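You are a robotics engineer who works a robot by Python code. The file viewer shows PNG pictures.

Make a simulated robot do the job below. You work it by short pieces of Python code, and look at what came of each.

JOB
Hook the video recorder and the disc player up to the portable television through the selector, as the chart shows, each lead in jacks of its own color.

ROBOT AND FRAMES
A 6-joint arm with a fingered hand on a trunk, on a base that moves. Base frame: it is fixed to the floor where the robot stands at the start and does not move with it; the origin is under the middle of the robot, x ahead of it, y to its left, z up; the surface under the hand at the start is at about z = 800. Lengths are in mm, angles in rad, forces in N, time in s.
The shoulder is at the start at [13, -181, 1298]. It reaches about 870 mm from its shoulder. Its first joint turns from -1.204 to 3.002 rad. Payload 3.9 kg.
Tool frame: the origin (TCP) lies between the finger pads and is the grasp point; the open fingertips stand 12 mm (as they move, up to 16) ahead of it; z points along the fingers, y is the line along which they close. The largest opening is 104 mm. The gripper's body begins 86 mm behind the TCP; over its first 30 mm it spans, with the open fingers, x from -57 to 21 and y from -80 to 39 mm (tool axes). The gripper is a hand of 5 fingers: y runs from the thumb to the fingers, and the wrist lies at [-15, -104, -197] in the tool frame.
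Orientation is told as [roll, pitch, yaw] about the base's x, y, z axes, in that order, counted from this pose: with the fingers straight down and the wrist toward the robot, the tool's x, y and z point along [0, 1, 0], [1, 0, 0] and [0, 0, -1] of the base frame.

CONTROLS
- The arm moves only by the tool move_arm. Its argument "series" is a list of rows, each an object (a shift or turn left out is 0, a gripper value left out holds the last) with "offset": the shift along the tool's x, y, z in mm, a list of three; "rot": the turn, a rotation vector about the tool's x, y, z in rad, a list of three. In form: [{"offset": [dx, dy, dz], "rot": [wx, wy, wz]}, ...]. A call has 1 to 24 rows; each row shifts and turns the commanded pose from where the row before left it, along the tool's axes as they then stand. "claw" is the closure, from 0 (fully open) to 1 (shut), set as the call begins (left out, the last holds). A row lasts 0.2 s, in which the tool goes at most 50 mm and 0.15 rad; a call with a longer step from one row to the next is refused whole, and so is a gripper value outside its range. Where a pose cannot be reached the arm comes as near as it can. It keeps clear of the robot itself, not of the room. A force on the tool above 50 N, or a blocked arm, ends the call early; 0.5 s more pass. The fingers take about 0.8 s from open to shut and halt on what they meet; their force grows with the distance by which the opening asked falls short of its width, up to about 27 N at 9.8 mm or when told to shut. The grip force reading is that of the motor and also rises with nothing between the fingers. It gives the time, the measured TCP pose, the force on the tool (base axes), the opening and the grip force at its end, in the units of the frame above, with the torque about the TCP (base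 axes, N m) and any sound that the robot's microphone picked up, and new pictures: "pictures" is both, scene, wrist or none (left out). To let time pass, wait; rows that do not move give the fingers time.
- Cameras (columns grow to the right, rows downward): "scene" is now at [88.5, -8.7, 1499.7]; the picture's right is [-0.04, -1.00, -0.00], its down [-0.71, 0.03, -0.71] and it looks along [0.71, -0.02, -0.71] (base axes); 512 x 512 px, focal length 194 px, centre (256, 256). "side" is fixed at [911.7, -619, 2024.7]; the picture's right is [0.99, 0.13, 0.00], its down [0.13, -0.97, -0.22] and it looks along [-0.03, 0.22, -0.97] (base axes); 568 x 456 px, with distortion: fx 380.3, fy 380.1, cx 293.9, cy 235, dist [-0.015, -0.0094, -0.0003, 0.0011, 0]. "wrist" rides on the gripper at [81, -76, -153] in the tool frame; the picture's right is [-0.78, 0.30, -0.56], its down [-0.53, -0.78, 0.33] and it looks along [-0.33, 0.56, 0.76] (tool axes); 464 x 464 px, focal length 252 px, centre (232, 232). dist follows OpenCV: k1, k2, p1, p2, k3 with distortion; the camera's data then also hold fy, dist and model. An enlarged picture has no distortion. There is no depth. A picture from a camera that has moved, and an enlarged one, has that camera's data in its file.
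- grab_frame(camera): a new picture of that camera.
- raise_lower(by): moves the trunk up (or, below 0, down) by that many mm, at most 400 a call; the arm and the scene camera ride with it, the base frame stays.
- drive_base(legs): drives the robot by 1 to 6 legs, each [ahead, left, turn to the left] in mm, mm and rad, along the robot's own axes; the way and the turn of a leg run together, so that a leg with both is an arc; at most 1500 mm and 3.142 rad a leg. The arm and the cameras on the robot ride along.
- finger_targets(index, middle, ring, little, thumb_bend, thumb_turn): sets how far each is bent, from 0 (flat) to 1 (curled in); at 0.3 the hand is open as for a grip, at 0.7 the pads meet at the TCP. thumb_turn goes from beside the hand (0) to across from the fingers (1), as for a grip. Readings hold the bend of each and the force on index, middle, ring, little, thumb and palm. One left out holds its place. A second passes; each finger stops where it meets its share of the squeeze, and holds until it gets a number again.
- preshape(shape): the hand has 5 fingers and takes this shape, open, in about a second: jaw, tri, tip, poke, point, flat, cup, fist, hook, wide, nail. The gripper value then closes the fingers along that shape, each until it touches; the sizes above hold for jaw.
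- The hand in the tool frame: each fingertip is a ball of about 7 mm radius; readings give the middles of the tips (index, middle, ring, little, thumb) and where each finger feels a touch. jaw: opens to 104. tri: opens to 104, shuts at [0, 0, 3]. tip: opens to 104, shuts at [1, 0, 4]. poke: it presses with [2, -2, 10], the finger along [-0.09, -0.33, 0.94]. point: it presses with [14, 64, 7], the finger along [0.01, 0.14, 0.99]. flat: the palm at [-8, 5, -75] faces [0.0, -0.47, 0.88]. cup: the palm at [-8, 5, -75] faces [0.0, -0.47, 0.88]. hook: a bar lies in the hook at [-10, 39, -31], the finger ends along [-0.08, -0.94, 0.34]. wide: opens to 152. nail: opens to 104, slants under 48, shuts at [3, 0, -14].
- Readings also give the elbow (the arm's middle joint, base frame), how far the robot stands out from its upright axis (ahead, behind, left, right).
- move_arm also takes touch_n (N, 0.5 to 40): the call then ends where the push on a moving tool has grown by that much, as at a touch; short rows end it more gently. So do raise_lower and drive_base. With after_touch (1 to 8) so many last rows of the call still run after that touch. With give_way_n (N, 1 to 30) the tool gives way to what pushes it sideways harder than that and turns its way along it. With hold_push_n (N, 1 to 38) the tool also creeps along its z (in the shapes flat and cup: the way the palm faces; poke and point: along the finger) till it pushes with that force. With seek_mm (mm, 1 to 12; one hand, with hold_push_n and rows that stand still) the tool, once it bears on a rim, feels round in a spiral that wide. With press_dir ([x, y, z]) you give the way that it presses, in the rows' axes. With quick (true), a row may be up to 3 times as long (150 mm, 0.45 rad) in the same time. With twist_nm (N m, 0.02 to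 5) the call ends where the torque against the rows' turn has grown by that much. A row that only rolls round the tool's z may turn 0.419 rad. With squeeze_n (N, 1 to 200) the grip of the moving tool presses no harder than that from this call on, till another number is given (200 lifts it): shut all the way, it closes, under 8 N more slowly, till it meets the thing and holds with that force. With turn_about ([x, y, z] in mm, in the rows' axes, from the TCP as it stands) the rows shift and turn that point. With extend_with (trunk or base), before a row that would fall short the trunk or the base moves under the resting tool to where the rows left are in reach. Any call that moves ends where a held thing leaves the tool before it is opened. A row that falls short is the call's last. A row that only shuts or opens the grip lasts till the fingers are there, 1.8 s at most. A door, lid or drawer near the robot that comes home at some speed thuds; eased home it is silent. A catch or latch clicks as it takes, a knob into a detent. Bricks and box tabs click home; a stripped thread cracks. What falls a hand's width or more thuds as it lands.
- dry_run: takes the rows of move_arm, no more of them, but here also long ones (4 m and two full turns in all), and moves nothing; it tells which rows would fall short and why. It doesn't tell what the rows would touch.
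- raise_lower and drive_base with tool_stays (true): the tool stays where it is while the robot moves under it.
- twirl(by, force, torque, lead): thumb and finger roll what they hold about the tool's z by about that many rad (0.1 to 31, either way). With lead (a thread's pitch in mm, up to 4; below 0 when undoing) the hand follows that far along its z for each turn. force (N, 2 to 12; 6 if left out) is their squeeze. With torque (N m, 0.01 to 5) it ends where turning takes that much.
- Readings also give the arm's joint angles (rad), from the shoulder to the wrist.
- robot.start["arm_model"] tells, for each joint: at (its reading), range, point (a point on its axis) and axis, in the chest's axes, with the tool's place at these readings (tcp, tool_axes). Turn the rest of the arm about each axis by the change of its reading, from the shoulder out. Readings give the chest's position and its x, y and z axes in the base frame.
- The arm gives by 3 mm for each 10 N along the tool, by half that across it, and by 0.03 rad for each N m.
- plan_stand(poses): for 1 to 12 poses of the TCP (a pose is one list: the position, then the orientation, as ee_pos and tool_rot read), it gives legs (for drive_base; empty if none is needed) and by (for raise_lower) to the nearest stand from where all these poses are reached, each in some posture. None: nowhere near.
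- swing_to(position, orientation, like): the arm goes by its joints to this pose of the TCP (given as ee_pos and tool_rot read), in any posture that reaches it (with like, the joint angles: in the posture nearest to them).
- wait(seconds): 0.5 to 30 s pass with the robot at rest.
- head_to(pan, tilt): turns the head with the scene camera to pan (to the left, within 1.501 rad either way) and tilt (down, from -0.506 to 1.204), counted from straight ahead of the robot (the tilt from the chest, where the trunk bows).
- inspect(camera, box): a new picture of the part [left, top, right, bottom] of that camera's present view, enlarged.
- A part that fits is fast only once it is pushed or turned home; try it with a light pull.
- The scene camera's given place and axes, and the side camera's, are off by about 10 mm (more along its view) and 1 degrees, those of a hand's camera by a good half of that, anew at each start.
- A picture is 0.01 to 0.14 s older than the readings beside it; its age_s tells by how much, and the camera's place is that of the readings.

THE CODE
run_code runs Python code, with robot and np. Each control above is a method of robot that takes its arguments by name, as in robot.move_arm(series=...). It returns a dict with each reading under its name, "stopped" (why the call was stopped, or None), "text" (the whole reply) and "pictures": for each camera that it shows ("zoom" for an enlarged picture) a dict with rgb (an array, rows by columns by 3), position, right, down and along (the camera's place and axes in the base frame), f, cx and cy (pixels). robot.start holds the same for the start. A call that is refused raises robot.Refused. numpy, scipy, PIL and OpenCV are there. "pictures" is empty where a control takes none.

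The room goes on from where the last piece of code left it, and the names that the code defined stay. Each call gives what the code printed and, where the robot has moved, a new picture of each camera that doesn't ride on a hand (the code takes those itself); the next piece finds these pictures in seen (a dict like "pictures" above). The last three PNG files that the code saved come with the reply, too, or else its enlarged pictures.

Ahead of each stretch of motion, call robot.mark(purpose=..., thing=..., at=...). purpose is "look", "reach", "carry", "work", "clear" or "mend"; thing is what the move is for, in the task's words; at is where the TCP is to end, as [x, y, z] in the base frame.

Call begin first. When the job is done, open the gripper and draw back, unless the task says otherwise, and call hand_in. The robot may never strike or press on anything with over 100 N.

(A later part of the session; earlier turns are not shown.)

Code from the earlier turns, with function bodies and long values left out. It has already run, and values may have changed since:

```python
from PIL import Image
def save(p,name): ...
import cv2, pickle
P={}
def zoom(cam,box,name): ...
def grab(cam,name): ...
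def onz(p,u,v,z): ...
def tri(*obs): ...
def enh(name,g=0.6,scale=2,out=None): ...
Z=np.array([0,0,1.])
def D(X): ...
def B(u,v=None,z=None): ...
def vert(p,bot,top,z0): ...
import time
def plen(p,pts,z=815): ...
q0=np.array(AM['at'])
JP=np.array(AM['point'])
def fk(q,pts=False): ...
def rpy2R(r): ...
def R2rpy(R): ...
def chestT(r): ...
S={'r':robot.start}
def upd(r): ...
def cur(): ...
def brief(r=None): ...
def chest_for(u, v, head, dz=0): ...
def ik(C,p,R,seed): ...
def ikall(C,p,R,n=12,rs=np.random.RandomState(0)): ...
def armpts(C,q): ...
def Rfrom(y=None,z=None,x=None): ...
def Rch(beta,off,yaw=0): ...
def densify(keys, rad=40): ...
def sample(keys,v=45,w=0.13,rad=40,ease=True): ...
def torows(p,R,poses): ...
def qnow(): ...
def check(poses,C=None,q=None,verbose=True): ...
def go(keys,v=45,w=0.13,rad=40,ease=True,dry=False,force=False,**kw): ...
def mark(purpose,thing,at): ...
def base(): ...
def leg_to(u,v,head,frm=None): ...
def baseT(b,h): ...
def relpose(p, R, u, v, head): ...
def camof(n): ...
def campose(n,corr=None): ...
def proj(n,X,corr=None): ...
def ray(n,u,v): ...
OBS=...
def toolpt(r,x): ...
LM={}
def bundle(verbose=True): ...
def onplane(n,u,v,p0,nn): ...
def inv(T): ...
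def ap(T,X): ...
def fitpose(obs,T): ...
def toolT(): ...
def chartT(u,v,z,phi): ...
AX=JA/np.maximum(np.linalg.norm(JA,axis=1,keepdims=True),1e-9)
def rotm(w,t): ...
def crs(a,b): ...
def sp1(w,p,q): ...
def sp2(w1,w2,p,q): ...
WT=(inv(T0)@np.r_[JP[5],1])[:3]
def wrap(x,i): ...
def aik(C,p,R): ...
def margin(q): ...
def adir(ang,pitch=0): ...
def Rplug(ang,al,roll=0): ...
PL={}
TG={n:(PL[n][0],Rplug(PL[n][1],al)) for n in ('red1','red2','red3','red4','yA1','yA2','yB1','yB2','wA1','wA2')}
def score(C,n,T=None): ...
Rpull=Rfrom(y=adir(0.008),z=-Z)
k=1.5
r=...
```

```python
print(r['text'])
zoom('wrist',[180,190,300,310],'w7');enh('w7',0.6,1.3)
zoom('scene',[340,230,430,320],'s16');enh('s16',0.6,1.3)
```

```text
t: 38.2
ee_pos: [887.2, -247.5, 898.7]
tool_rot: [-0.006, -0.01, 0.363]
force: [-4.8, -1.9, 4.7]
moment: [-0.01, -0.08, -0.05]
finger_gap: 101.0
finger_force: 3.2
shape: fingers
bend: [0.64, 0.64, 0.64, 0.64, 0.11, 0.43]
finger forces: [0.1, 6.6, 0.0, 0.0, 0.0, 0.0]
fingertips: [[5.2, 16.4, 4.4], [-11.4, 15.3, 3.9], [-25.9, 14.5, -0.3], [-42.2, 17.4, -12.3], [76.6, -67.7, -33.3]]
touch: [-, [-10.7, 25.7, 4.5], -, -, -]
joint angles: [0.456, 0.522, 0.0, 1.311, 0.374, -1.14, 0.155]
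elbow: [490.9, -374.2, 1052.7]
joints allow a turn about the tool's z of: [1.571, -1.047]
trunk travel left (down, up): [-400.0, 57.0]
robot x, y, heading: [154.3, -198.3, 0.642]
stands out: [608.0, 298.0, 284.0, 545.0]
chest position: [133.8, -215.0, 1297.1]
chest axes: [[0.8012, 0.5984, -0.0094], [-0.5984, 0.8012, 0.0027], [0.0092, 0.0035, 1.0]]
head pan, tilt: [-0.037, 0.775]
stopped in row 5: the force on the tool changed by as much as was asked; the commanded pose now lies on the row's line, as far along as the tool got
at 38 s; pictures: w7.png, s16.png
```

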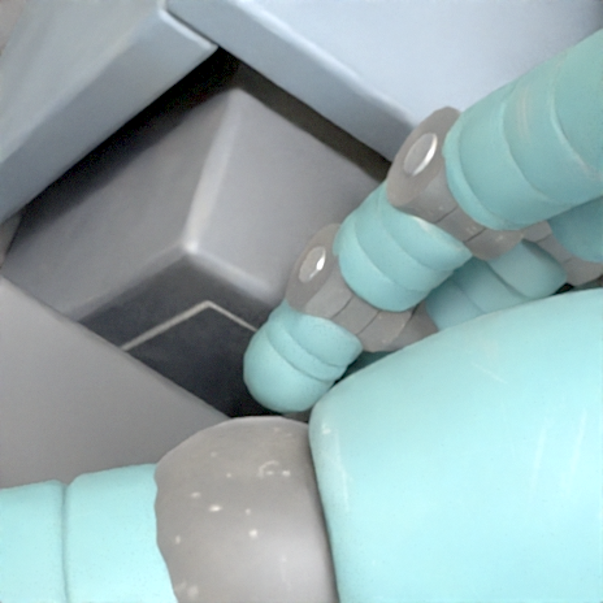

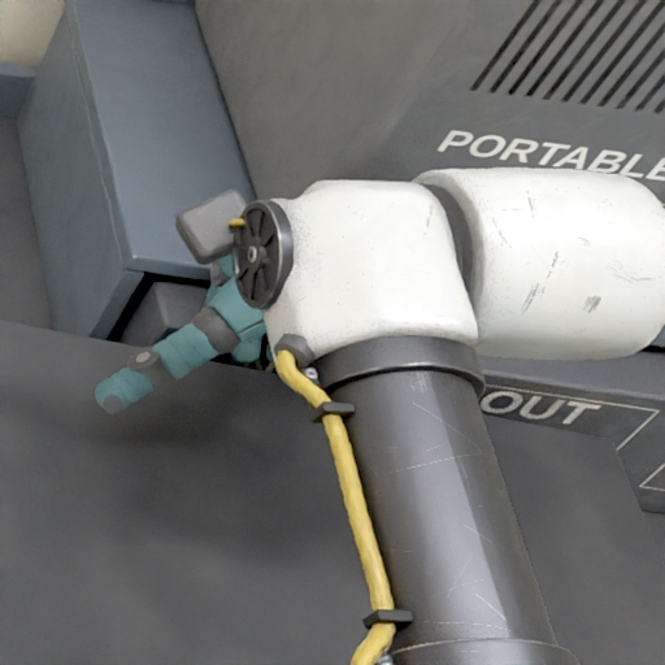

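```python
mark('reach','video recorder',B(742,-538,884))
r=go([(B(742,-538,897),Rpull),(B(741.5,-538,885),Rpull)],v=4,ease=False,touch_n=7);brief();print([l for l in r['text'].split('\n') if l.startswith('touch')])
if not r['stopped']:
    mark('work','video recorder',B(626,-538,885))
    r=go([(B(716,-538,885),Rpull)],v=5,ease=False,touch_n=30);brief();print(r['fingertips'],r['bend'],[l for l in r['text'].split('\n') if l.startswith('touch')])
```

```text
STOPPED stopped in row 5: the force on the tool changed by as much as was asked; the commanded pose now lies on the row's line, as far along as the tool got
t 39.8 stop stopped in row 5: the force on the tool changed by as much as was asked; the commanded pose now lies on the row's line, as far along as the tool got D [ 743.3 -536.6  897.7] rpy [0.001, -0.011, 0.359] F [-4.2  0.5  2. ] M [-0.02, -0.11, -0.03] gap 100.1 ff [0.1, 4.6, 0.0, 0.1, 0.1, 0.0] q [0.44, 0.524, 0.0, 1.33, 0.375, -1.14, 0.171]
['touch: [-, [-9.6, 26.9, 2.1], -, -, -]']
at 40 s; pictures: scene, side
```

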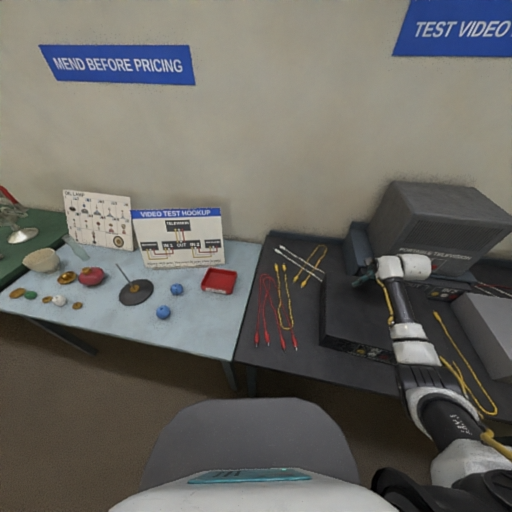

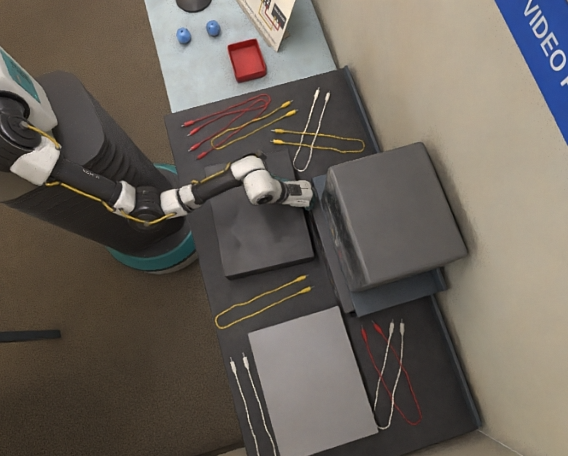

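```python
def touch(r=None): return [l for l in (r or S['r'])['text'].split('\n') if l.startswith('touch')]
mark('work','video recorder',B(626,-538,885))
r=go([(B(738,-537,892),Rpull),(B(728,-537,885),Rpull),(B(716,-537,884),Rpull)],v=4,rad=2,ease=False,touch_n=30);brief();print(r['fingertips'],r['bend'],touch())
```

```text
t 41.9 stop None D [ 719.9 -538.4  885.5] rpy [0.002, 0.005, 0.37] F [10.1 -1.6  3.1] M [0.01, -0.05, 0.03] gap 99.3 ff [4.8, 4.3, 1.4, 0.1, 0.1, 0.1] q [0.344, 0.55, 0.0, 1.429, 0.398, -1.152, 0.213]
[[7.5, 14.1, 5.0], [-8.6, 13.5, 5.0], [-28.2, 13.9, -0.9], [-42.2, 17.4, -12.3], [76.6, -67.7, -33.3]] [0.63, 0.64, 0.65, 0.64, 0.1, 0.43] ['touch: [[6.8, 8.5, 4.8], [-9.1, 8.7, 5.7], [-28.7, 9.6, -1.2], -, -]']
at 42 s; pictures: scene, side
```

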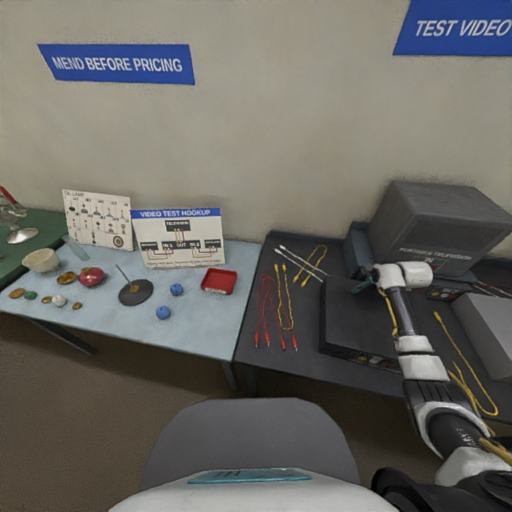

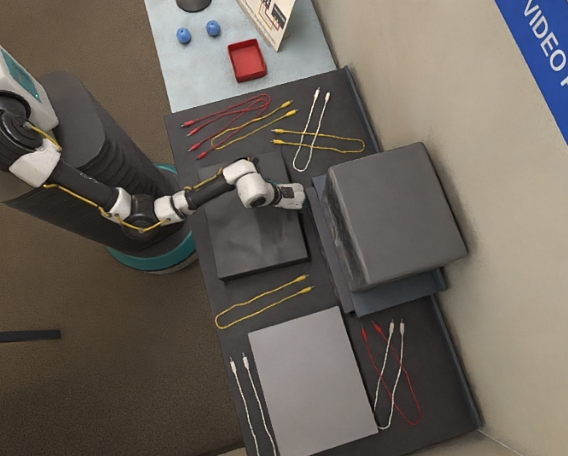

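```python
r=go([(B(619,-538,883),Rpull)],v=10,ease=True,touch_n=15);brief();print(touch())
zoom('side',[170,130,350,300],'d14');enh('d14',0.6,1.3)
```

```text
t 46.4 stop None D [ 617.8 -536.8  882.6] rpy [0.006, 0.002, 0.363] F [9.1 1.  0.2] M [-0.01, -0.01, 0.11] gap 101.3 ff [3.2, 4.7, 1.5, 0.0, 0.0, 0.0] q [-0.094, 0.744, 0.0, 1.866, 0.431, -1.114, 0.534]
['touch: [[3.8, 8.3, 3.5], [-11.6, 8.4, 4.1], [-27.4, 9.6, 1.3], -, -]']
at 46 s; pictures: scene, side, d14.png
```

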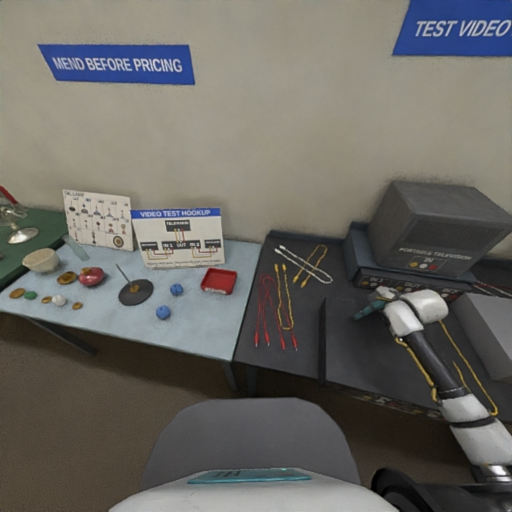

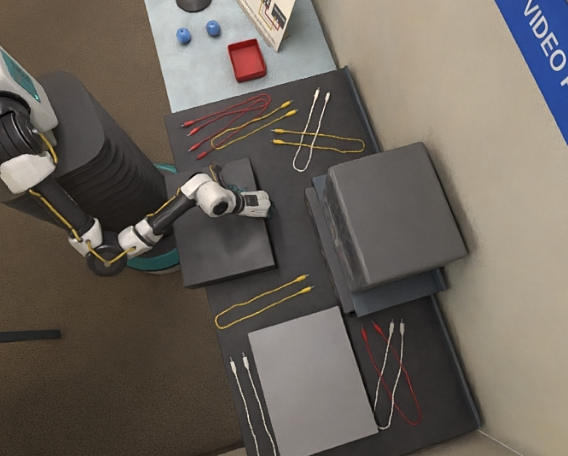

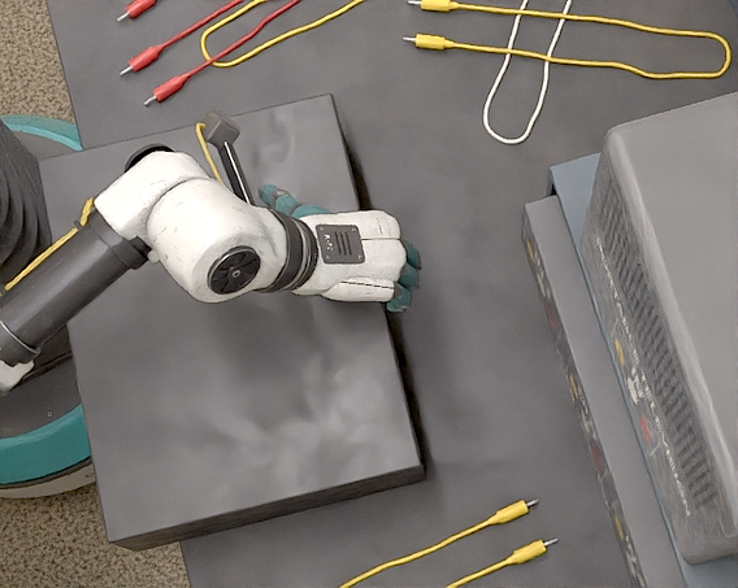

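```python
mark('clear','video recorder',B(640,-500,980))
go([(B(628,-537,890),Rpull),(B(632,-530,930),Rpull),(B(640,-480,980),rotm(Z,-0.25)@Rpull)],v=35,rad=15);brief()
r=upd(robot.preshape(shape='tip'));print(r['fingertips'],r['bend'],r['finger_gap'])
zoom('scene',[345,225,495,375],'s17');enh('s17',0.7,2)
grab('wrist','w8');enh('w8',0.7,2)
```

```text
t 48.6 stop None D [ 638.4 -480.3  976.9] rpy [-0.002, 0.007, 0.109] F [ 0.  -0.5  0.1] M [-0.01, -0.03, 0.01] gap 98.9 ff [0.0, 0.0, 0.0, 0.1, 0.0, 0.0] q [0.236, 0.461, 0.0, 1.958, 0.124, -1.628, 0.599]
[[-0.1, 58.5, 1.8], [-9.2, -4.5, -46.4], [-25.2, -7.1, -50.9], [-36.4, -8.5, -59.5], [6.5, -61.4, 1.0]] [0.31, 0.92, 0.93, 0.94, 0.33, 0.95] 93.7
at 50 s; pictures: scene, side, s17.png, w8.png
```

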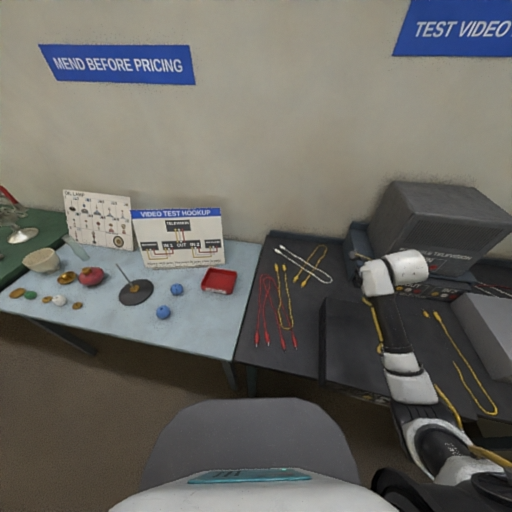

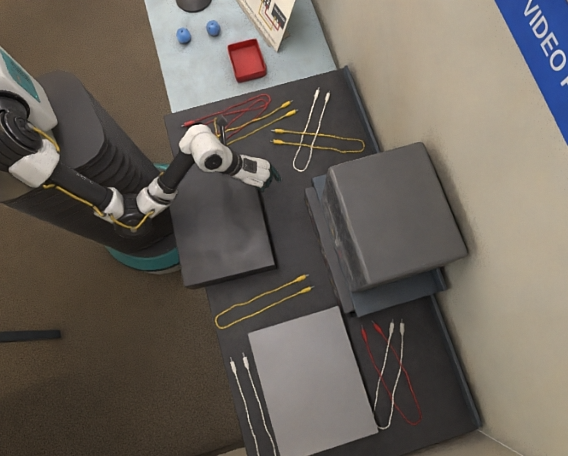

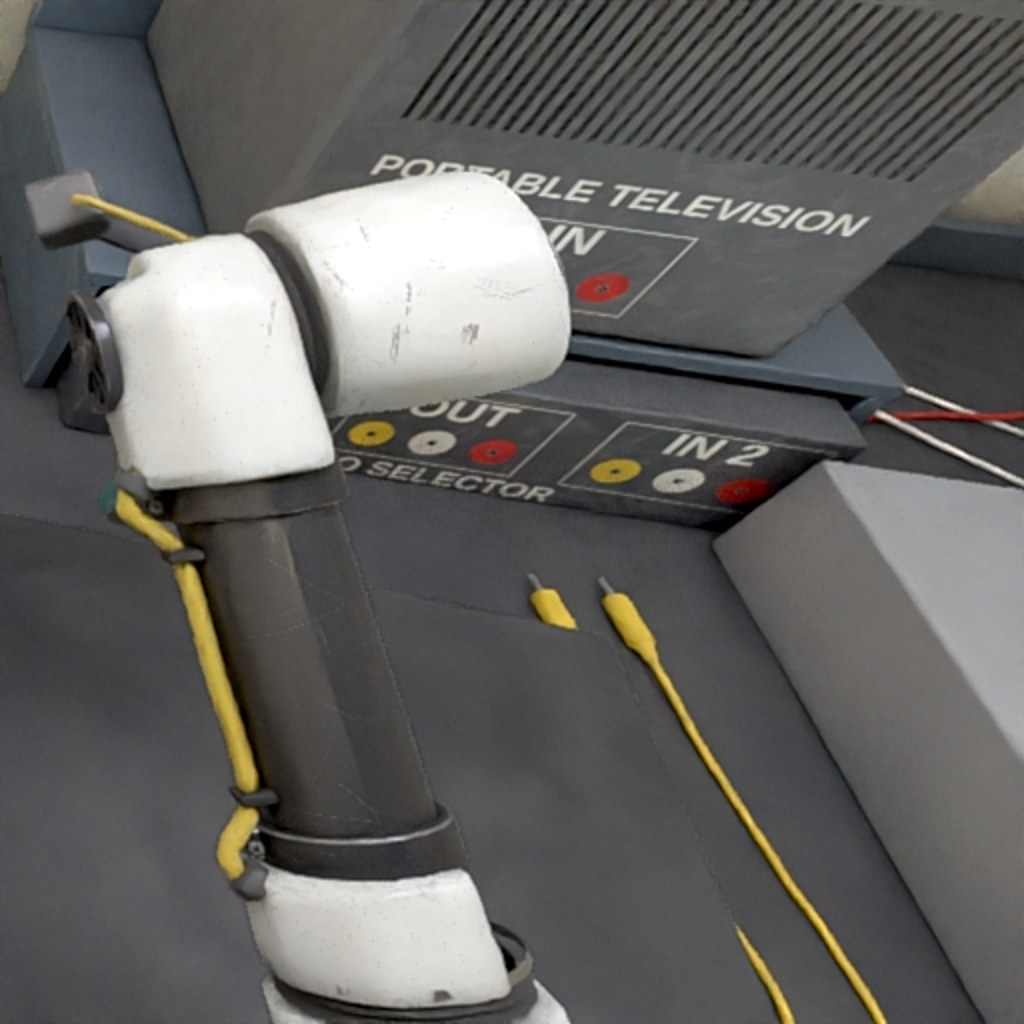

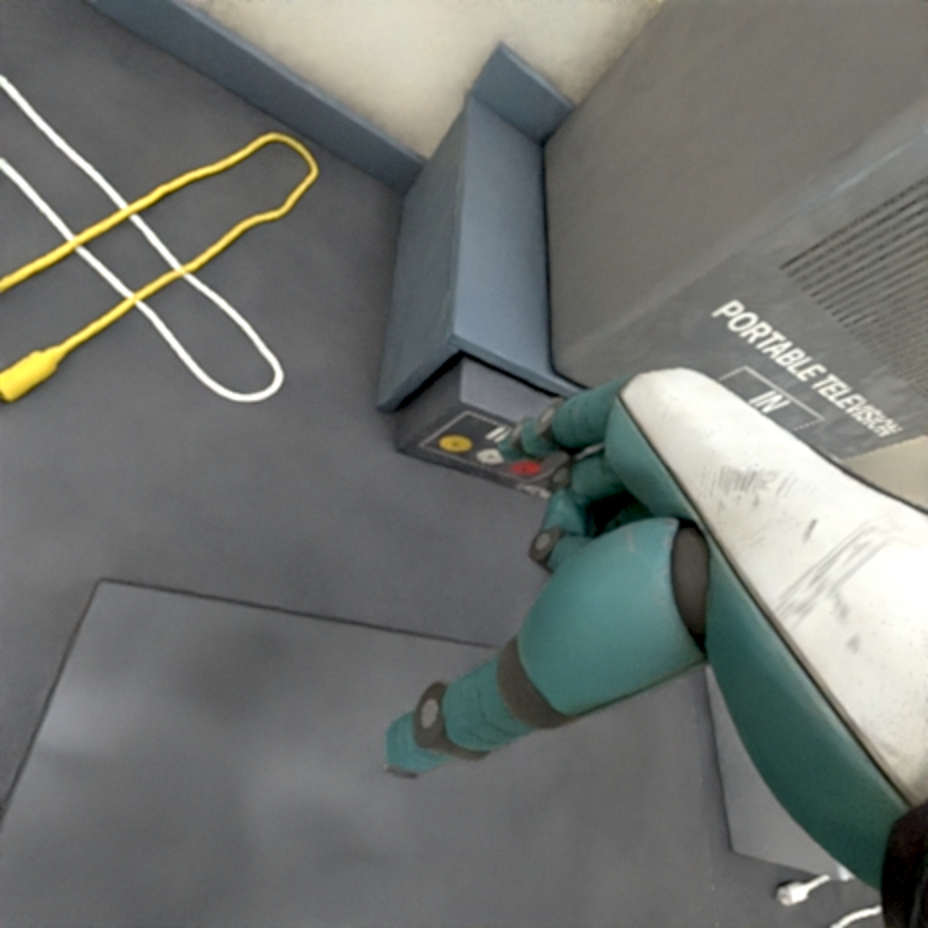

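```python
from scipy import ndimage as ndi
CNT={'n':100}
def nm(cam):
    CNT['n']+=1;return {'scene':'s','side':'d','wrist':'w'}[cam]+str(CNT['n'])
def full(cam):
    n=nm(cam);p=dict(robot.grab_frame(camera=cam)['pictures'][cam]);P[n]=p;return n
def zm(cam,box):
    n=nm(cam);P[n]=robot.inspect(camera=cam,box=[int(round(b)) for b in box])['pictures']['zoom'];return n
def zoomat(cam,Xs,pad=15,minw=78):
    n=full(cam);uv=proj(n,np.atleast_2d(Xs));H,W=P[n]['rgb'].shape[:2]
    c=(uv.min(0)+uv.max(0))/2;h=max((uv.max(0)-uv.min(0))[0]/2+pad,((uv.max(0)-uv.min(0))[1]/2+pad)*W/H,minw*W/464/2);hv=h*H/W
    h=min(h,W/2);hv=min(hv,H/2)
    c=np.clip(c,[h,hv],[W-h,H-hv]);del P[n];return zm(cam,[c[0]-h,c[1]-hv,c[0]+h,c[1]+hv])
def cscore(a,col):
    a=a.astype(float);R_,G_,B_=a[...,0],a[...,1],a[...,2]
    if col=='y': return np.minimum(R_,G_*1.25)-B_
    if col=='r': return R_-np.maximum(G_,B_)
    return a.min(-1)-0.5*(a.max(-1)-a.min(-1))
def jackblob(n,X,col,rad=10.5):
    a=np.asarray(P[n]['rgb']);uv=proj(n,X);o,_=campose(n);rp=rad*P[n]['f']/((X-o)@campose(n)[1][:,2])
    s=ndi.gaussian_filter(cscore(a,col),0.7);yy,xx=np.mgrid[:a.shape[0],:a.shape[1]];d=np.hypot(xx-uv[0],yy-uv[1])
    near=d<rp*1.0
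    if near.sum()<10: return None
    hi=np.percentile(s[near],93);lo=np.percentile(s[d<rp*2],25);m=(s>(hi+lo)/2)&(d<rp*2.0)
    m=ndi.binary_fill_holes(m);lab,k=ndi.label(m)
    if k==0: return None
    i=np.argmax(ndi.sum(near,lab,range(1,k+1)))+1;m=(lab==i).astype('uint8')
    c=max(cv2.findContours(m,cv2.RETR_EXTERNAL,cv2.CHAIN_APPROX_NONE)[0],key=len)
    if len(c)<8: return None
    e=cv2.fitEllipse(c);return np.array(e[0])+0.5,e
def sheet(items,name='a1.png',size=460,g=0.7):
    ims=[]
    for n,marks in items:
        a=(np.asarray(P[n]['rgb']).astype(float)/255)**g*255;k=size/a.shape[0]
        a=cv2.resize(a.astype('uint8'),None,fx=k,fy=k,interpolation=cv2.INTER_CUBIC)
        for m in marks:
            col=m[2] if len(m)>2 else (0,255,0)
            x,y=int(round(m[0]*k*16-8)),int(round(m[1]*k*16-8))
            cv2.line(a,(x-64,y),(x+64,y),col,1,cv2.LINE_AA,4);cv2.line(a,(x,y-64),(x,y+64),col,1,cv2.LINE_AA,4)
        ims.append(a[:size])
    Image.fromarray(np.hstack(ims)).save(name)
sa=0.07;SU=adir(sa);SV=adir(sa+np.pi/2)
JG={}
for g,v0 in (('i1',-541),('o',-676),('i2',-811)):
    for j,c in enumerate('YWR'): JG[g+c]=B(771.5,-541,840)-SV*(-541-v0+33.7*j)
for j,c in enumerate('YWR'): JG['tv'+c]=B(813,-679,951)-SV*33.7*j
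def see(cam,names,add=True,pad=15):
    n=zoomat(cam,[JG[k] for k in names],pad);mk=[]
    for k in names:
        b=jackblob(n,JG[k],k[-1].lower())
        if b is None: continue
        mk.append(b[0])
        if add: OBS.setdefault(k,[]).append((n,*b[0]))
    return n,mk
for k in ('tvY','i2Y'): OBS.pop(k)
it=[see('scene',['oY','oW','oR','i2Y','i2W','i2R','tvR'],pad=8),see('wrist',['i1Y','i1R'])]
sheet(it,'a1.png')
it=[see('side',['i1Y','i1W','i1R','oY','oW','oR','tvY','tvW','tvR'],pad=8),see('side',['i2Y','i2W','i2R'],pad=8)]
sheet(it,'a2.png')
```

```text
at 50 s; pictures: a1.png, a2.png
```

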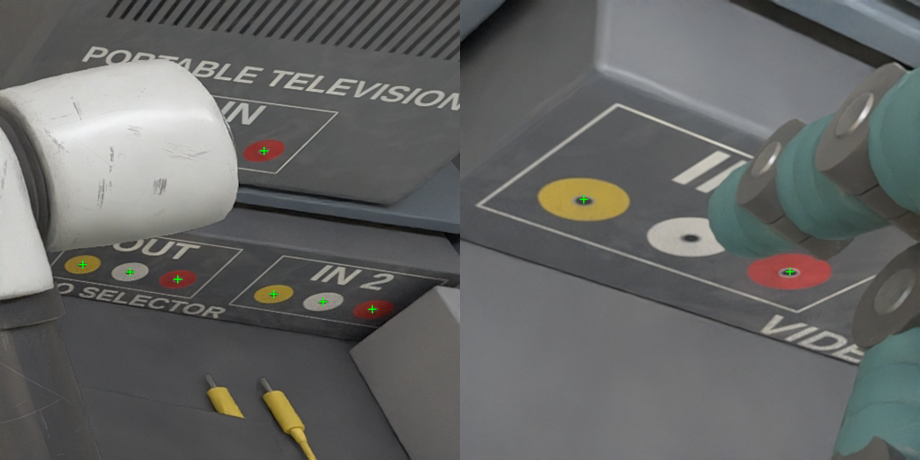

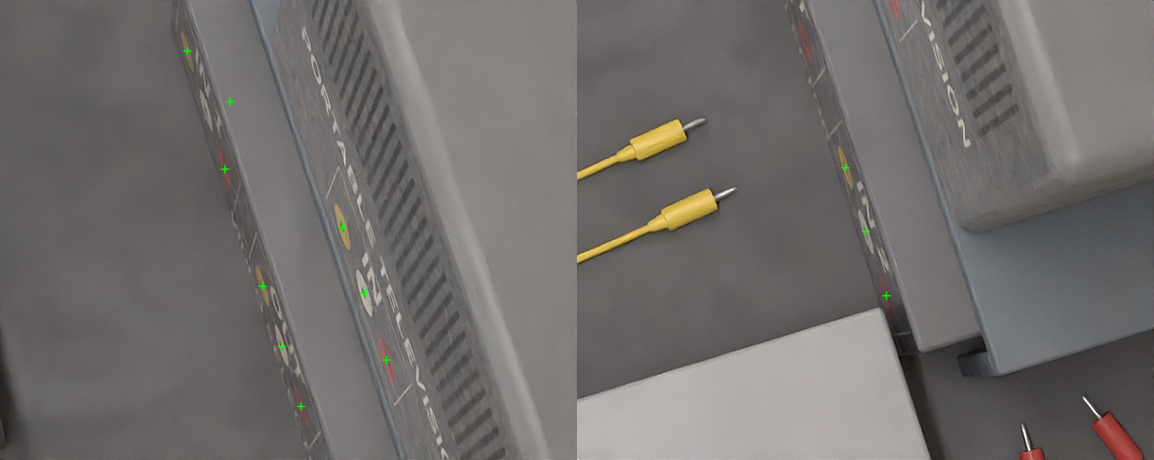

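```python
OBS.pop('i1W');OBS['oW']=[o for o in OBS['oW'] if o[0][0]!='d']
OBS['tvY']+=[('w4',285,272.5)]
OBS['riserFL']+=[('w8',225.5,167.5)];OBS['lipL']+=[('w8',251,21.5)]
bundle()
for n in JG:
    if n in LM and len(OBS.get(n,[]))>1: print(n,D(LM[n]).round(1),tri(*OBS[n])[1])
G=np.array([1.0,0,4.0])
def hp(X,R): return np.array(X,float)-R@G,R
AL=0.44
for n in PL: TG[n]=hp(PL[n][0],Rplug(PL[n][1],AL))
TG['i1y']=hp(B(757,-541,841),Rplug(0.07,AL));TG['oR']=hp(B(771,-744,841),Rplug(0.07,AL));TG['oRh']=hp(B(720,-744,940),Rplug(0.07,AL))
gs=[('red1',),('red2',),('red3',),('red4',),('yA1','yA2'),('yB1',),('yB2',),('wA1','wA2'),('i1y',),('oR',),('oRh',)]
res=[]
for u,v in ((76,-240),(90,-240),(90,-220),(90,-200),(100,-260)):
    for hd in (0.55,0.6,0.65,0.7,0.75):
      for dz in (-40,-70,-100,-130):
        C=chest_for(u,v,hd,dz);sc=[max(score(C,n)[0] for n in g) for g in gs]
        res.append((sum(min(s,0.3) for s in sc),(u,v,hd,dz),np.round(sc,2)))
res.sort(key=lambda x:-x[0])
for r_ in res[:8]: print(r_[1],r_[2])
```

```text
rms 0.59
scene [ 0.34 -4.31 -2.63] [-0.21 -0.17 -0.95]
side [6.31 2.44 1.93] [-0.1   0.1  -0.18]
wrist [-4.93 -1.23  5.23] [0.25 0.07 0.01]
i1Y [ 771.  -541.   837.8] [0.0, 0.0]
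i1R [ 776.1 -609.9  836.5] [0.1, 0.1]
oY [ 780.9 -677.3  838.1] [0.0, 0.0]
oR [ 785.4 -744.8  838.4] [0.2, 0.2]
i2Y [ 790.4 -812.2  837.8] [0.0, 0.0]
i2W [ 792.8 -846.   837.8] [0.1, 0.1]
i2R [ 795.3 -879.8  837.4] [0.0, 0.0]
tvY [ 812.7 -678.5  951. ] [0.3, 0.3]
tvR [ 817.  -747.   953.6] [0.1, 0.1]
(100, -260, 0.75, -40) [ 0.28  0.16  0.33  0.48  0.41  0.18  0.43  0.26  0.32 -1.   -1.  ]
(90, -200, 0.65, -70) [ 0.21  0.08  0.29  0.44  0.39 -1.    0.21  0.38  0.48  0.45 -1.  ]
(100, -260, 0.75, -70) [ 0.24  0.12  0.34  0.51  0.34  0.41  0.56  0.46  0.07 -1.   -1.  ]
(100, -260, 0.7, -70) [ 0.16  0.05  0.22  0.37  0.37  0.32  0.51  0.35  0.38 -1.   -1.  ]
(90, -220, 0.7, -70) [ 0.25  0.12  0.35  0.51  0.37  0.05  0.36  0.41  0.3  -1.   -1.  ]
(90, -240, 0.7, -70) [ 0.21  0.08  0.28  0.43  0.38  0.09  0.39  0.32  0.4  -1.   -1.  ]
(90, -220, 0.7, -40) [ 0.29  0.15  0.34  0.47  0.44 -1.    0.03  0.17  0.44  0.46 -1.  ]
(90, -200, 0.7, -40) [ 0.33  0.19  0.4   0.53  0.43 -1.   -1.    0.29  0.38  0.53 -1.  ]
at 50 s; pictures: none, as the robot has not moved
```

```python
def mkbox(fl,ang,w,d,z0,z1):
    # fl: front-left corner (u,v); w to the right, d to the back
    return dict(o=B(fl[0],fl[1],0),a=adir(ang),b=adir(ang-np.pi/2),lo=np.array([0,0,z0]),hi=np.array([d,w,z1]))
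BOX={'desk':mkbox((350,-98),0.07,1230,690,770,802),'rec':mkbox((351,-370),0.008,358,275,800,895),'sel':mkbox((770,-511),0.07,400,200,800,894),
 'riser':mkbox((796,-488),0.07,440,260,800,916),'tv':mkbox((806,-566),0.065,292,245,912,1170),'disc':mkbox((510,-903),0.072,362,277,800,888),
 'wallR':mkbox((-500,-1400),0.07,100,2000,0,2500),'wallB':mkbox((1030,0),0.07,1500,100,0,2500)}
def sdist(b,X):
    d=X-b['o'];q=np.stack([d@b['a'],d@b['b'],X[:,2]],-1);e=np.maximum(b['lo']-q,q-b['hi'])
    return np.linalg.norm(np.maximum(e,0),axis=1)+np.minimum(e.max(1),0)
HAND={'cam':([[81,-76,-153]],22),'strut':([[50,-74,-153],[20,-72,-153]],14),
 'palm':([[x,y,z] for x in (-44,-20,7) for y,z in ((25,-72),(10,-95),(-20,-120),(-45,-135))],14),'thumb':([[8,-45,-85],[6,-45,-60],[4,-32,-35]],15),
 'curl':([[-10,28,-32],[-10,5,-25],[-27,26,-36],[-27,3,-29],[-45,22,-46],[-42,2,-41]],10),'index':([[8,32,-40],[5,24,-18]],9)}
def clear(C,q,p,R):
    T,o=fk(q,True);sh,el,wr=[(C@np.r_[o[i],1])[:3] for i in (1,3,5)];t=np.linspace(0,1,6)[:,None]
    parts={'upper':(sh+(el-sh)*t,60),'fore':(el+(wr-el)*t,50),'wrist':(wr[None],60),'neck':((p+R@np.array([-15,-71,-153]))[None],42)}
    for k,(X,r_) in HAND.items(): parts[k]=(p+np.array(X,float)@R.T,r_)
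    return {(k,n):sdist(b,X).min()-r_ for k,(X,r_) in parts.items() for n,b in BOX.items()}
def pick_q(C,p,R,q):
    so=aik(C,p,R)
    return min(so,key=lambda s:np.abs(s-q).sum()) if so else None
def check(poses,C=None,q=None,verbose=True):
    C=chestT(S['r']) if C is None else C;q=qnow() if q is None else q;Q=[q];worst={};bad=0
    for i,(p,R) in enumerate(poses):
        s=pick_q(C,p,R,q)
        if s is None or np.abs(s-q).max()>0.9:
            s,e=ik(C,p,R,q);bad=max(bad,e)
            if verbose and e>1: print(' row',i,'err',round(e,1),D(p).round())
        q=s;Q.append(q)
        for k,d in clear(C,q,p,R).items():
            if d<worst.get(k,(1e9,))[0]: worst[k]=(d,i)
    Q=np.array(Q);w=sorted(worst.items(),key=lambda x:x[1][0])
    if verbose: print('n',len(poses),'err',round(bad,1),'margin',round(min(margin(x) for x in Q[1:]),2),'maxdq',np.abs(np.diff(Q,axis=0)).max().round(2),'end',Q[-1],'| clear',[(k[0]+'-'+k[1],int(d),i) for k,(d,i) in w[:5] if d<30])
    return bad,Q,w
def plan(keys,C,q=None,**kw):
    if q is None: q=score(C,0,keys[0])[1]
    if q is None: print('start unreachable');return
    return check(sample(keys,**kw),C,q)
def turnkeys(X0,a0,X1,a1,al0=None,al1=None,n=None):
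    n=n or max(1,int(np.ceil(abs(a1-a0)/0.8)));al0=AL if al0 is None else al0;al1=AL if al1 is None else al1
    return [hp(X0+(X1-X0)*t,Rplug(a0+(a1-a0)*t,al0+(al1-al0)*t)) for t in np.linspace(0,1,n+1)[1:]]
for st in [(98,-255,0.68,-70),(98,-255,0.65,-70),(98,-255,0.65,-55)]:
  C=chest_for(*st);print(st)
  for n,j in (('yB2','i1Y'),('wA1','i1W'),('red4','i1R')):
    X,a=PL[n];a=a%(2*np.pi);J=JG[j].copy();J[2]=839
    keys=[hp(X,Rplug(a,AL)),hp(X+Z*110,Rplug(a,AL))]+turnkeys(X+Z*110,a,J-SU*45+Z*80,0.07)+[hp(J-SU*32,Rplug(0.07,AL)),hp(J-SU*14,Rplug(0.07,AL))]
    plan(keys,C)
```

```text
(98, -255, 0.68, -70)
 row 7 err 5.6 [ 726. -356.  920.]
 row 8 err 19.6 [ 726. -368.  920.]
 row 9 err 33.3 [ 726. -379.  920.]
 row 10 err 46.7 [ 726. -391.  920.]
 row 11 err 59.5 [ 726. -402.  920.]
 row 12 err 71.9 [ 725. -414.  921.]
 row 13 err 83.8 [ 725. -425.  921.]
 row 14 err 94.9 [ 725. -436.  921.]
 row 15 err 101.9 [ 725. -448.  921.]
 row 16 err 106.5 [ 725. -459.  921.]
 row 17 err 111.6 [ 724. -470.  921.]
 row 18 err 117.5 [ 724. -482.  921.]
 row 19 err 123.8 [ 724. -493.  922.]
 row 20 err 117.9 [ 724. -504.  922.]
 row 21 err 113.2 [ 724. -515.  922.]
 row 22 err 108.5 [ 724. -526.  922.]
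 row 23 err 104.4 [ 724. -537.  921.]
 row 24 err 95.0 [ 729. -544.  889.]
 row 25 err 85.9 [ 737. -543.  846.]
 row 26 err 81.6 [ 755. -542.  842.]
n 27 err 123.8 margin 0.03 maxdq 1.07 end [ 0.14  0.8   0.    1.44  2.83  1.76 -0.98] | clear [('wrist-rec', -14, 19), ('fore-rec', -4, 19), ('index-sel', 11, 26), ('thumb-sel', 13, 26), ('palm-rec', 21, 25)]
 row 11 err 9.7 [ 752. -515.  922.]
 row 12 err 26.2 [ 736. -555.  921.]
 row 13 err 21.7 [ 732. -577.  889.]
n 16 err 26.2 margin 0.12 maxdq 0.29 end [-0.38  1.16  0.    1.71  0.38 -1.49  2.62] | clear [('index-sel', 11, 15), ('thumb-sel', 13, 15), ('upper-rec', 21, 6), ('palm-rec', 23, 14), ('index-riser', 25, 10)]
 row 3 err 8.2 [ 477. -305.  919.]
 row 4 err 23.0 [ 488. -318.  919.]
 row 5 err 37.1 [ 498. -331.  920.]
 row 6 err 50.6 [ 508. -344.  920.]
 row 7 err 63.2 [ 519. -356.  920.]
 row 8 err 75.1 [ 529. -369.  920.]
 row 9 err 86.2 [ 539. -381.  920.]
 row 10 err 96.5 [ 549. -394.  920.]
 row 11 err 106.2 [ 559. -407.  920.]
 row 12 err 115.3 [ 570. -419.  920.]
 row 13 err 123.7 [ 580. -432.  921.]
 row 14 err 131.4 [ 590. -444.  921.]
 row 15 err 138.5 [ 600. -457.  921.]
 row 16 err 144.9 [ 610. -469.  921.]
 row 17 err 150.6 [ 620. -482.  921.]
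 row 18 err 155.5 [ 630. -494.  921.]
 row 19 err 159.7 [ 640. -506.  921.]
 row 20 err 163.1 [ 650. -518.  921.]
 row 21 err 165.7 [ 660. -530.  921.]
 row 22 err 102.4 [ 670. -543.  922.]
 row 23 err 94.9 [ 681. -555.  922.]
 row 24 err 86.5 [ 691. -567.  922.]
 row 25 err 77.2 [ 701. -579.  922.]
 row 26 err 67.1 [ 711. -591.  922.]
 row 27 err 55.9 [ 722. -603.  922.]
 row 28 err 34.2 [ 734. -611.  891.]
 row 29 err 11.0 [ 741. -611.  847.]
n 31 err 165.7 margin 0.03 maxdq 2.78 end [-0.75  1.48  0.    1.65  0.59 -1.18  2.91] | clear [('index-sel', 11, 30), ('upper-rec', 12, 0), ('thumb-sel', 13, 30), ('wrist-rec', 15, 0), ('fore-rec', 18, 0)]
(98, -255, 0.65, -70)
 row 8 err 10.0 [ 726. -368.  920.]
 row 9 err 23.9 [ 726. -379.  920.]
 row 10 err 37.3 [ 726. -391.  920.]
 row 11 err 50.3 [ 726. -402.  920.]
 row 12 err 62.8 [ 725. -414.  921.]
 row 13 err 74.8 [ 725. -425.  921.]
 row 14 err 86.0 [ 725. -436.  921.]
 row 15 err 94.7 [ 725. -448.  921.]
 row 16 err 100.8 [ 725. -459.  921.]
 row 17 err 107.0 [ 724. -470.  921.]
 row 18 err 113.8 [ 724. -482.  921.]
 row 19 err 121.0 [ 724. -493.  922.]
 row 20 err 112.5 [ 724. -504.  922.]
 row 21 err 107.3 [ 724. -515.  922.]
 row 22 err 102.1 [ 724. -526.  922.]
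 row 23 err 97.4 [ 724. -537.  921.]
 row 24 err 88.5 [ 729. -544.  889.]
 row 25 err 79.8 [ 737. -543.  846.]
 row 26 err 75.5 [ 755. -542.  842.]
n 27 err 121.0 margin 0.03 maxdq 1.21 end [ 0.17  0.78  0.    1.44  2.83  1.75 -1.01] | clear [('wrist-rec', -8, 19), ('fore-rec', 1, 19), ('index-sel', 11, 26), ('thumb-sel', 13, 26), ('palm-rec', 21, 25)]
 row 12 err 16.6 [ 736. -555.  921.]
 row 13 err 12.5 [ 732. -577.  889.]
n 16 err 16.6 margin 0.21 maxdq 0.38 end [-0.25  1.05  0.    1.7   0.28 -1.56  2.49] | clear [('index-sel', 11, 15), ('thumb-sel', 13, 15), ('upper-rec', 19, 6), ('palm-rec', 23, 14), ('index-riser', 25, 10)]
 row 4 err 13.6 [ 488. -318.  919.]
 row 5 err 27.8 [ 498. -331.  920.]
 row 6 err 41.3 [ 508. -344.  920.]
 row 7 err 54.1 [ 519. -356.  920.]
 row 8 err 66.2 [ 529. -369.  920.]
 row 9 err 77.5 [ 539. -381.  920.]
 row 10 err 88.0 [ 549. -394.  920.]
 row 11 err 97.9 [ 559. -407.  920.]
 row 12 err 107.1 [ 570. -419.  920.]
 row 13 err 115.7 [ 580. -432.  921.]
 row 14 err 123.7 [ 590. -444.  921.]
 row 15 err 131.0 [ 600. -457.  921.]
 row 16 err 137.6 [ 610. -469.  921.]
 row 17 err 143.5 [ 620. -482.  921.]
 row 18 err 148.6 [ 630. -494.  921.]
 row 19 err 152.9 [ 640. -506.  921.]
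 row 20 err 156.6 [ 650. -518.  921.]
 row 21 err 159.5 [ 660. -530.  921.]
 row 22 err 126.0 [ 670. -543.  922.]
 row 23 err 128.8 [ 681. -555.  922.]
 row 24 err 133.1 [ 691. -567.  922.]
 row 25 err 135.0 [ 701. -579.  922.]
 row 26 err 130.2 [ 711. -591.  922.]
 row 27 err 123.3 [ 722. -603.  922.]
 row 28 err 111.0 [ 734. -611.  891.]
 row 29 err 99.7 [ 741. -611.  847.]
 row 30 err 93.8 [ 760. -609.  842.]
n 31 err 159.5 margin 0.03 maxdq 1.72 end [ 0.17  0.84  0.    1.28  2.83  1.63 -0.98] | clear [('wrist-rec', -31, 24), ('fore-rec', -21, 24), ('upper-rec', 2, 0), ('index-sel', 11, 30), ('thumb-sel', 13, 30)]
(98, -255, 0.65, -55)
 row 8 err 3.9 [ 726. -368.  920.]
 row 9 err 17.3 [ 726. -379.  920.]
 row 10 err 30.2 [ 726. -391.  920.]
 row 11 err 42.8 [ 726. -402.  920.]
 row 12 err 54.8 [ 725. -414.  921.]
 row 13 err 66.1 [ 725. -425.  921.]
 row 14 err 76.4 [ 725. -436.  921.]
 row 15 err 84.6 [ 725. -448.  921.]
 row 16 err 91.4 [ 725. -459.  921.]
 row 17 err 98.3 [ 724. -470.  921.]
 row 18 err 105.9 [ 724. -482.  921.]
 row 19 err 114.1 [ 724. -493.  922.]
 row 20 err 109.1 [ 724. -504.  922.]
 row 21 err 104.4 [ 724. -515.  922.]
 row 22 err 99.7 [ 724. -526.  922.]
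 row 23 err 94.9 [ 724. -537.  921.]
 row 24 err 86.1 [ 729. -544.  889.]
 row 25 err 77.0 [ 737. -543.  846.]
 row 26 err 72.8 [ 755. -542.  842.]
n 27 err 114.1 margin 0.03 maxdq 1.27 end [ 0.16  0.77  0.    1.42  2.83  1.7  -0.99] | clear [('wrist-rec', 0, 25), ('fore-rec', 9, 25), ('index-sel', 11, 26), ('thumb-sel', 13, 26), ('palm-rec', 21, 25)]
start unreachable
 row 4 err 8.8 [ 488. -318.  919.]
 row 5 err 22.7 [ 498. -331.  920.]
 row 6 err 35.9 [ 508. -344.  920.]
 row 7 err 48.5 [ 519. -356.  920.]
 row 8 err 60.2 [ 529. -369.  920.]
 row 9 err 71.3 [ 539. -381.  920.]
 row 10 err 81.7 [ 549. -394.  920.]
 row 11 err 91.5 [ 559. -407.  920.]
 row 12 err 100.6 [ 570. -419.  920.]
 row 13 err 109.2 [ 580. -432.  921.]
 row 14 err 117.1 [ 590. -444.  921.]
 row 15 err 124.3 [ 600. -457.  921.]
 row 16 err 130.7 [ 610. -469.  921.]
 row 17 err 136.4 [ 620. -482.  921.]
 row 18 err 141.3 [ 630. -494.  921.]
 row 19 err 145.2 [ 640. -506.  921.]
 row 20 err 115.8 [ 650. -518.  921.]
 row 21 err 115.6 [ 660. -530.  921.]
 row 22 err 117.0 [ 670. -543.  922.]
 row 23 err 120.2 [ 681. -555.  922.]
 row 24 err 125.2 [ 691. -567.  922.]
 row 25 err 130.0 [ 701. -579.  922.]
 row 26 err 126.5 [ 711. -591.  922.]
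 row 27 err 120.4 [ 722. -603.  922.]
 row 28 err 108.1 [ 734. -611.  891.]
 row 29 err 96.1 [ 741. -611.  847.]
 row 30 err 90.4 [ 760. -609.  842.]
n 31 err 145.2 margin 0.03 maxdq 1.64 end [ 0.15  0.83  0.    1.26  2.83  1.58 -0.95] | clear [('wrist-rec', -19, 24), ('fore-rec', -9, 24), ('index-sel', 11, 30), ('upper-rec', 13, 0), ('thumb-sel', 13, 30)]
at 50 s; pictures: none, as the robot has not moved
```

```python
def cone(C,q):
    T,o=fk(q,True);W=o[5]-JP[1];w1=rotm(AX[0],q[0]-q0[0])@AX[1]
    return abs(crs(AX[0],w1)@W)/np.linalg.norm(W)   # 0 at the shoulder's singularity
def wkeys(k0,k1,a0,a1,al0,al1,r0=0,r1=0,n=None):
    # turn from heading a0 to a1 while the wrist goes on a straight line
    W0=k0[0]+k0[1]@WT;W1=k1[0]+k1[1]@WT;n=n or max(2,int(np.ceil(abs(a1-a0)/0.35)));out=[]
    for t in np.linspace(0,1,n+1)[1:]:
        R=Rplug(a0+(a1-a0)*t,al0+(al1-al0)*t,r0+(r1-r0)*t);out.append((W0+(W1-W0)*t-R@WT,R))
    return out
def feas(C,keys,q=None,clr=True,skip=('index','thumb','curl','palm')):
    m=9;Qs=[]
    for p,R in keys:
        so=[s for s in aik(C,p,R) if (s[5]<0 or q is not None)]
        if not so: return -1,None
        s=max(so,key=margin) if q is None else min(so,key=lambda s:np.abs(s-q).sum())
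        if q is not None and np.abs(s-q).max()>1.3: return -1,None
        q=s;m=min(m,margin(q),cone(C,q)*1.2,abs(q[5])*1.0);Qs.append(q)
    if clr and m>0:
        for (p,R),q in list(zip(keys,Qs))[::2]+[(keys[-1],Qs[-1])]:
            c=min(d for k,d in clear(C,q,p,R).items() if k[0] not in skip);m=min(m,c/80)
    return m,Qs
def standok(u,v):
    if np.hypot(max(0,387-u),max(0,-153-v,v+118))<298: return False
    if np.hypot(max(0,401-u),max(0,-31-v,v-3))<298: return False
    if v<-1350+330: return False
    X=B(u,v,790)[None];Y=B(u,v,850)[None]
    return sdist(BOX['desk'],X)[0]>222 and sdist(BOX['rec'],Y)[0]>222
def leadkeys(X,a,J,ja,al=None,hz=100):
    al=AL if al is None else al;d=adir(ja)
    k0=hp(X+Z*hz,Rplug(a,al));k1=hp(J-d*42+Z*60,Rplug(ja,al))
    return [hp(X,Rplug(a,al)),k0]+wkeys(k0,k1,a,ja,al,al)+[hp(J-d*32,Rplug(ja,al)),hp(J-d*14,Rplug(ja,al))]
for g,v0 in (('i1',0),('o',4),('i2',8)):
    for j,c in enumerate('YWR'): JG[g+c]=B(771,-541.5,838)-SV*33.9*(v0+j)
for j,c in enumerate('YWR'): JG['tv'+c]=B(812.5,-678.7,952)-SV*33.9*j
JOBS={'yB':[('yB2','i1Y'),('yB1','i1Y')],'wA':[('wA1','i1W'),('wA2','i1W')],'rB':[('red4','i1R'),('red3','i1R')],'yA':[('yA2','oY'),('yA1','oY')],'rA':[('red1','oR'),('red2','oR')]}
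KS={j:[leadkeys(PL[n][0],PL[n][1]%(2*np.pi),JG[k],0.07) for n,k in v] for j,v in JOBS.items()}
t0=time.time();res=[]
for u in (85,110,135):
  for v in range(-600,-150,50):
    if not standok(u,v): continue
    for hd in (0.15,0.3,0.45,0.6,0.75,0.9):
      for dz in (0,-70,-140):
        C=chest_for(u,v,hd,dz);sc=[max(feas(C,k)[0] for k in KS[j]) for j in KS];res.append(((u,v,hd,dz),np.round(sc,2)))
print(time.time()-t0,len(res))
res.sort(key=lambda x:-np.minimum(x[1],0.2).sum())
for r_ in res[:8]: print(*r_)
for i,j in enumerate(KS): print(j,[(r_[0],r_[1][i]) for r_ in sorted(res,key=lambda x:-x[1][i])[:3]])
```

```text
2.6922473907470703 288
(85, -500, 0.75, 0) [-1.   -1.    0.04 -1.    0.18]
(85, -250, 0.6, 0) [-1.   -1.    0.07  0.15 -1.  ]
(110, -350, 0.75, 0) [ 0.11 -1.    0.06 -1.   -1.  ]
(110, -300, 0.6, 0) [-1.   -1.    0.04  0.11 -1.  ]
(85, -550, 0.75, 0) [-1.   -1.    0.02 -1.    0.13]
(85, -450, 0.75, 0) [-1.   -1.    0.05 -1.    0.05]
(110, -400, 0.75, 0) [ 0.01 -1.    0.08 -1.   -1.  ]
(110, -300, 0.45, -70) [-0.18 -1.   -1.   -0.08 -1.  ]
yB [((110, -300, 0.75, 0), np.float64(0.18)), ((110, -350, 0.75, 0), np.float64(0.11)), ((110, -400, 0.9, 0), np.float64(0.11))]
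wA [((85, -200, 0.45, -140), np.float64(-0.09)), ((85, -500, 0.75, 0), np.float64(-1.0)), ((85, -250, 0.6, 0), np.float64(-1.0))]
rB [((85, -200, 0.6, 0), np.float64(0.16)), ((85, -450, 0.9, 0), np.float64(0.14)), ((85, -600, 0.6, 0), np.float64(0.12))]
yA [((85, -200, 0.45, 0), np.float64(0.24)), ((85, -200, 0.3, -70), np.float64(0.16)), ((85, -200, 0.45, -70), np.float64(0.16))]
rA [((85, -500, 0.75, 0), np.float64(0.18)), ((110, -600, 0.9, 0), np.float64(0.14)), ((110, -550, 0.75, 0), np.float64(0.14))]
at 50 s; pictures: none, as the robot has not moved
```

```python
def pickkeys(n,al=None):
    X,a=PL[n];al=AL if al is None else al;return [hp(X,Rplug(a,al)),hp(X+Z*100,Rplug(a,al))]
def inskeys(j,ja=0.07,al=None):
    al=AL if al is None else al;d=adir(ja);R=Rplug(ja,al);J=JG[j];return [hp(J-d*42+Z*70,R),hp(J-d*32,R),hp(J-d*14,R)]
hds=np.arange(0.1,1.01,0.1)
print(hds)
for u,v in ((88,-200),(100,-250),(118,-300)):
  for dz in (0,-50,-100):
    print('--',u,v,dz,standok(u,v))
    for n in ('yB2','wA1','red4','red1','yA2','i1Y','i1R','oY','oR'):
        ks=pickkeys(n) if n in PL else inskeys(n)
        sc=np.array([feas(chest_for(u,v,h,dz),ks)[0] for h in hds]);ok=hds[sc>0.15]
        print(n,(ok.min().round(1),ok.max().round(1)) if len(ok) else None,sc.max().round(2),end=' | ')
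    print()
```

```text
[0.1 0.2 0.3 0.4 0.5 0.6 0.7 0.8 0.9 1. ]
-- 88 -200 0 True
yB2 None -1 | wA1 (np.float64(0.9), np.float64(1.0)) 0.51 | red4 None 0.07 | red1 (np.float64(0.7), np.float64(0.9)) 0.4 | yA2 (np.float64(0.4), np.float64(1.0)) 0.38 | i1Y (np.float64(0.1), np.float64(0.6)) 0.5 | i1R (np.float64(0.1), np.float64(0.5)) 0.41 | oY (np.float64(0.2), np.float64(0.5)) 0.24 | oR (np.float64(0.5), np.float64(0.5)) 0.24 | 
-- 88 -200 -50 True
yB2 (np.float64(0.8), np.float64(0.9)) 0.29 | wA1 (np.float64(0.7), np.float64(1.0)) 0.64 | red4 None 0.05 | red1 (np.float64(0.8), np.float64(0.8)) 0.17 | yA2 (np.float64(0.3), np.float64(0.7)) 0.32 | i1Y (np.float64(0.1), np.float64(0.5)) 0.39 | i1R (np.float64(0.1), np.float64(0.5)) 0.41 | oY (np.float64(0.1), np.float64(0.4)) 0.24 | oR (np.float64(0.3), np.float64(0.4)) 0.24 | 
-- 88 -200 -100 True
yB2 (np.float64(0.6), np.float64(0.8)) 0.35 | wA1 (np.float64(0.6), np.float64(1.0)) 0.67 | red4 None -0.12 | red1 None -0.23 | yA2 (np.float64(0.3), np.float64(0.6)) 0.26 | i1Y (np.float64(0.5), np.float64(0.5)) 0.23 | i1R (np.float64(0.1), np.float64(0.4)) 0.24 | oY (np.float64(0.1), np.float64(0.4)) 0.24 | oR (np.float64(0.1), np.float64(0.4)) 0.24 | 
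-- 100 -250 0 True
yB2 (np.float64(0.8), np.float64(1.0)) 0.32 | wA1 (np.float64(0.9), np.float64(1.0)) 0.5 | red4 None 0.08 | red1 (np.float64(0.8), np.float64(1.0)) 0.36 | yA2 (np.float64(0.5), np.float64(0.9)) 0.35 | i1Y (np.float64(0.1), np.float64(0.6)) 0.44 | i1R (np.float64(0.1), np.float64(0.6)) 0.41 | oY (np.float64(0.1), np.float64(0.5)) 0.24 | oR (np.float64(0.2), np.float64(0.5)) 0.24 | 
-- 100 -250 -50 True
yB2 (np.float64(0.6), np.float64(0.9)) 0.36 | wA1 (np.float64(0.7), np.float64(1.0)) 0.63 | red4 None 0.05 | red1 None 0.06 | yA2 (np.float64(0.4), np.float64(0.7)) 0.27 | i1Y (np.float64(0.1), np.float64(0.6)) 0.34 | i1R (np.float64(0.1), np.float64(0.5)) 0.39 | oY (np.float64(0.1), np.float64(0.4)) 0.24 | oR (np.float64(0.1), np.float64(0.4)) 0.24 | 
-- 100 -250 -100 True
yB2 (np.float64(0.5), np.float64(0.8)) 0.33 | wA1 (np.float64(0.6), np.float64(1.0)) 0.64 | red4 None -0.14 | red1 None -0.33 | yA2 (np.float64(0.4), np.float64(0.6)) 0.23 | i1Y None -0.09 | i1R None 0.12 | oY (np.float64(0.1), np.float64(0.4)) 0.24 | oR (np.float64(0.1), np.float64(0.4)) 0.24 | 
-- 118 -300 0 True
yB2 (np.float64(0.7), np.float64(1.0)) 0.34 | wA1 (np.float64(0.9), np.float64(1.0)) 0.5 | red4 None 0.09 | red1 (np.float64(0.8), np.float64(1.0)) 0.33 | yA2 (np.float64(0.6), np.float64(0.8)) 0.29 | i1Y (np.float64(0.1), np.float64(0.7)) 0.34 | i1R (np.float64(0.1), np.float64(0.6)) 0.41 | oY (np.float64(0.1), np.float64(0.5)) 0.24 | oR (np.float64(0.1), np.float64(0.5)) 0.24 | 
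-- 118 -300 -50 True
yB2 (np.float64(0.5), np.float64(0.9)) 0.36 | wA1 (np.float64(0.7), np.float64(1.0)) 0.66 | red4 None -0.05 | red1 None -0.03 | yA2 (np.float64(0.5), np.float64(0.7)) 0.25 | i1Y (np.float64(0.1), np.float64(0.1)) 0.27 | i1R (np.float64(0.1), np.float64(0.5)) 0.26 | oY (np.float64(0.1), np.float64(0.4)) 0.24 | oR (np.float64(0.1), np.float64(0.4)) 0.24 | 
-- 118 -300 -100 True
yB2 (np.float64(0.4), np.float64(0.9)) 0.29 | wA1 (np.float64(0.6), np.float64(0.9)) 0.53 | red4 None -0.58 | red1 None -0.47 | yA2 (np.float64(0.5), np.float64(0.6)) 0.17 | i1Y None -0.24 | i1R None 0.06 | oY None 0.09 | oR (np.float64(0.3), np.float64(0.4)) 0.18 |
at 50 s; pictures: none, as the robot has not moved
```

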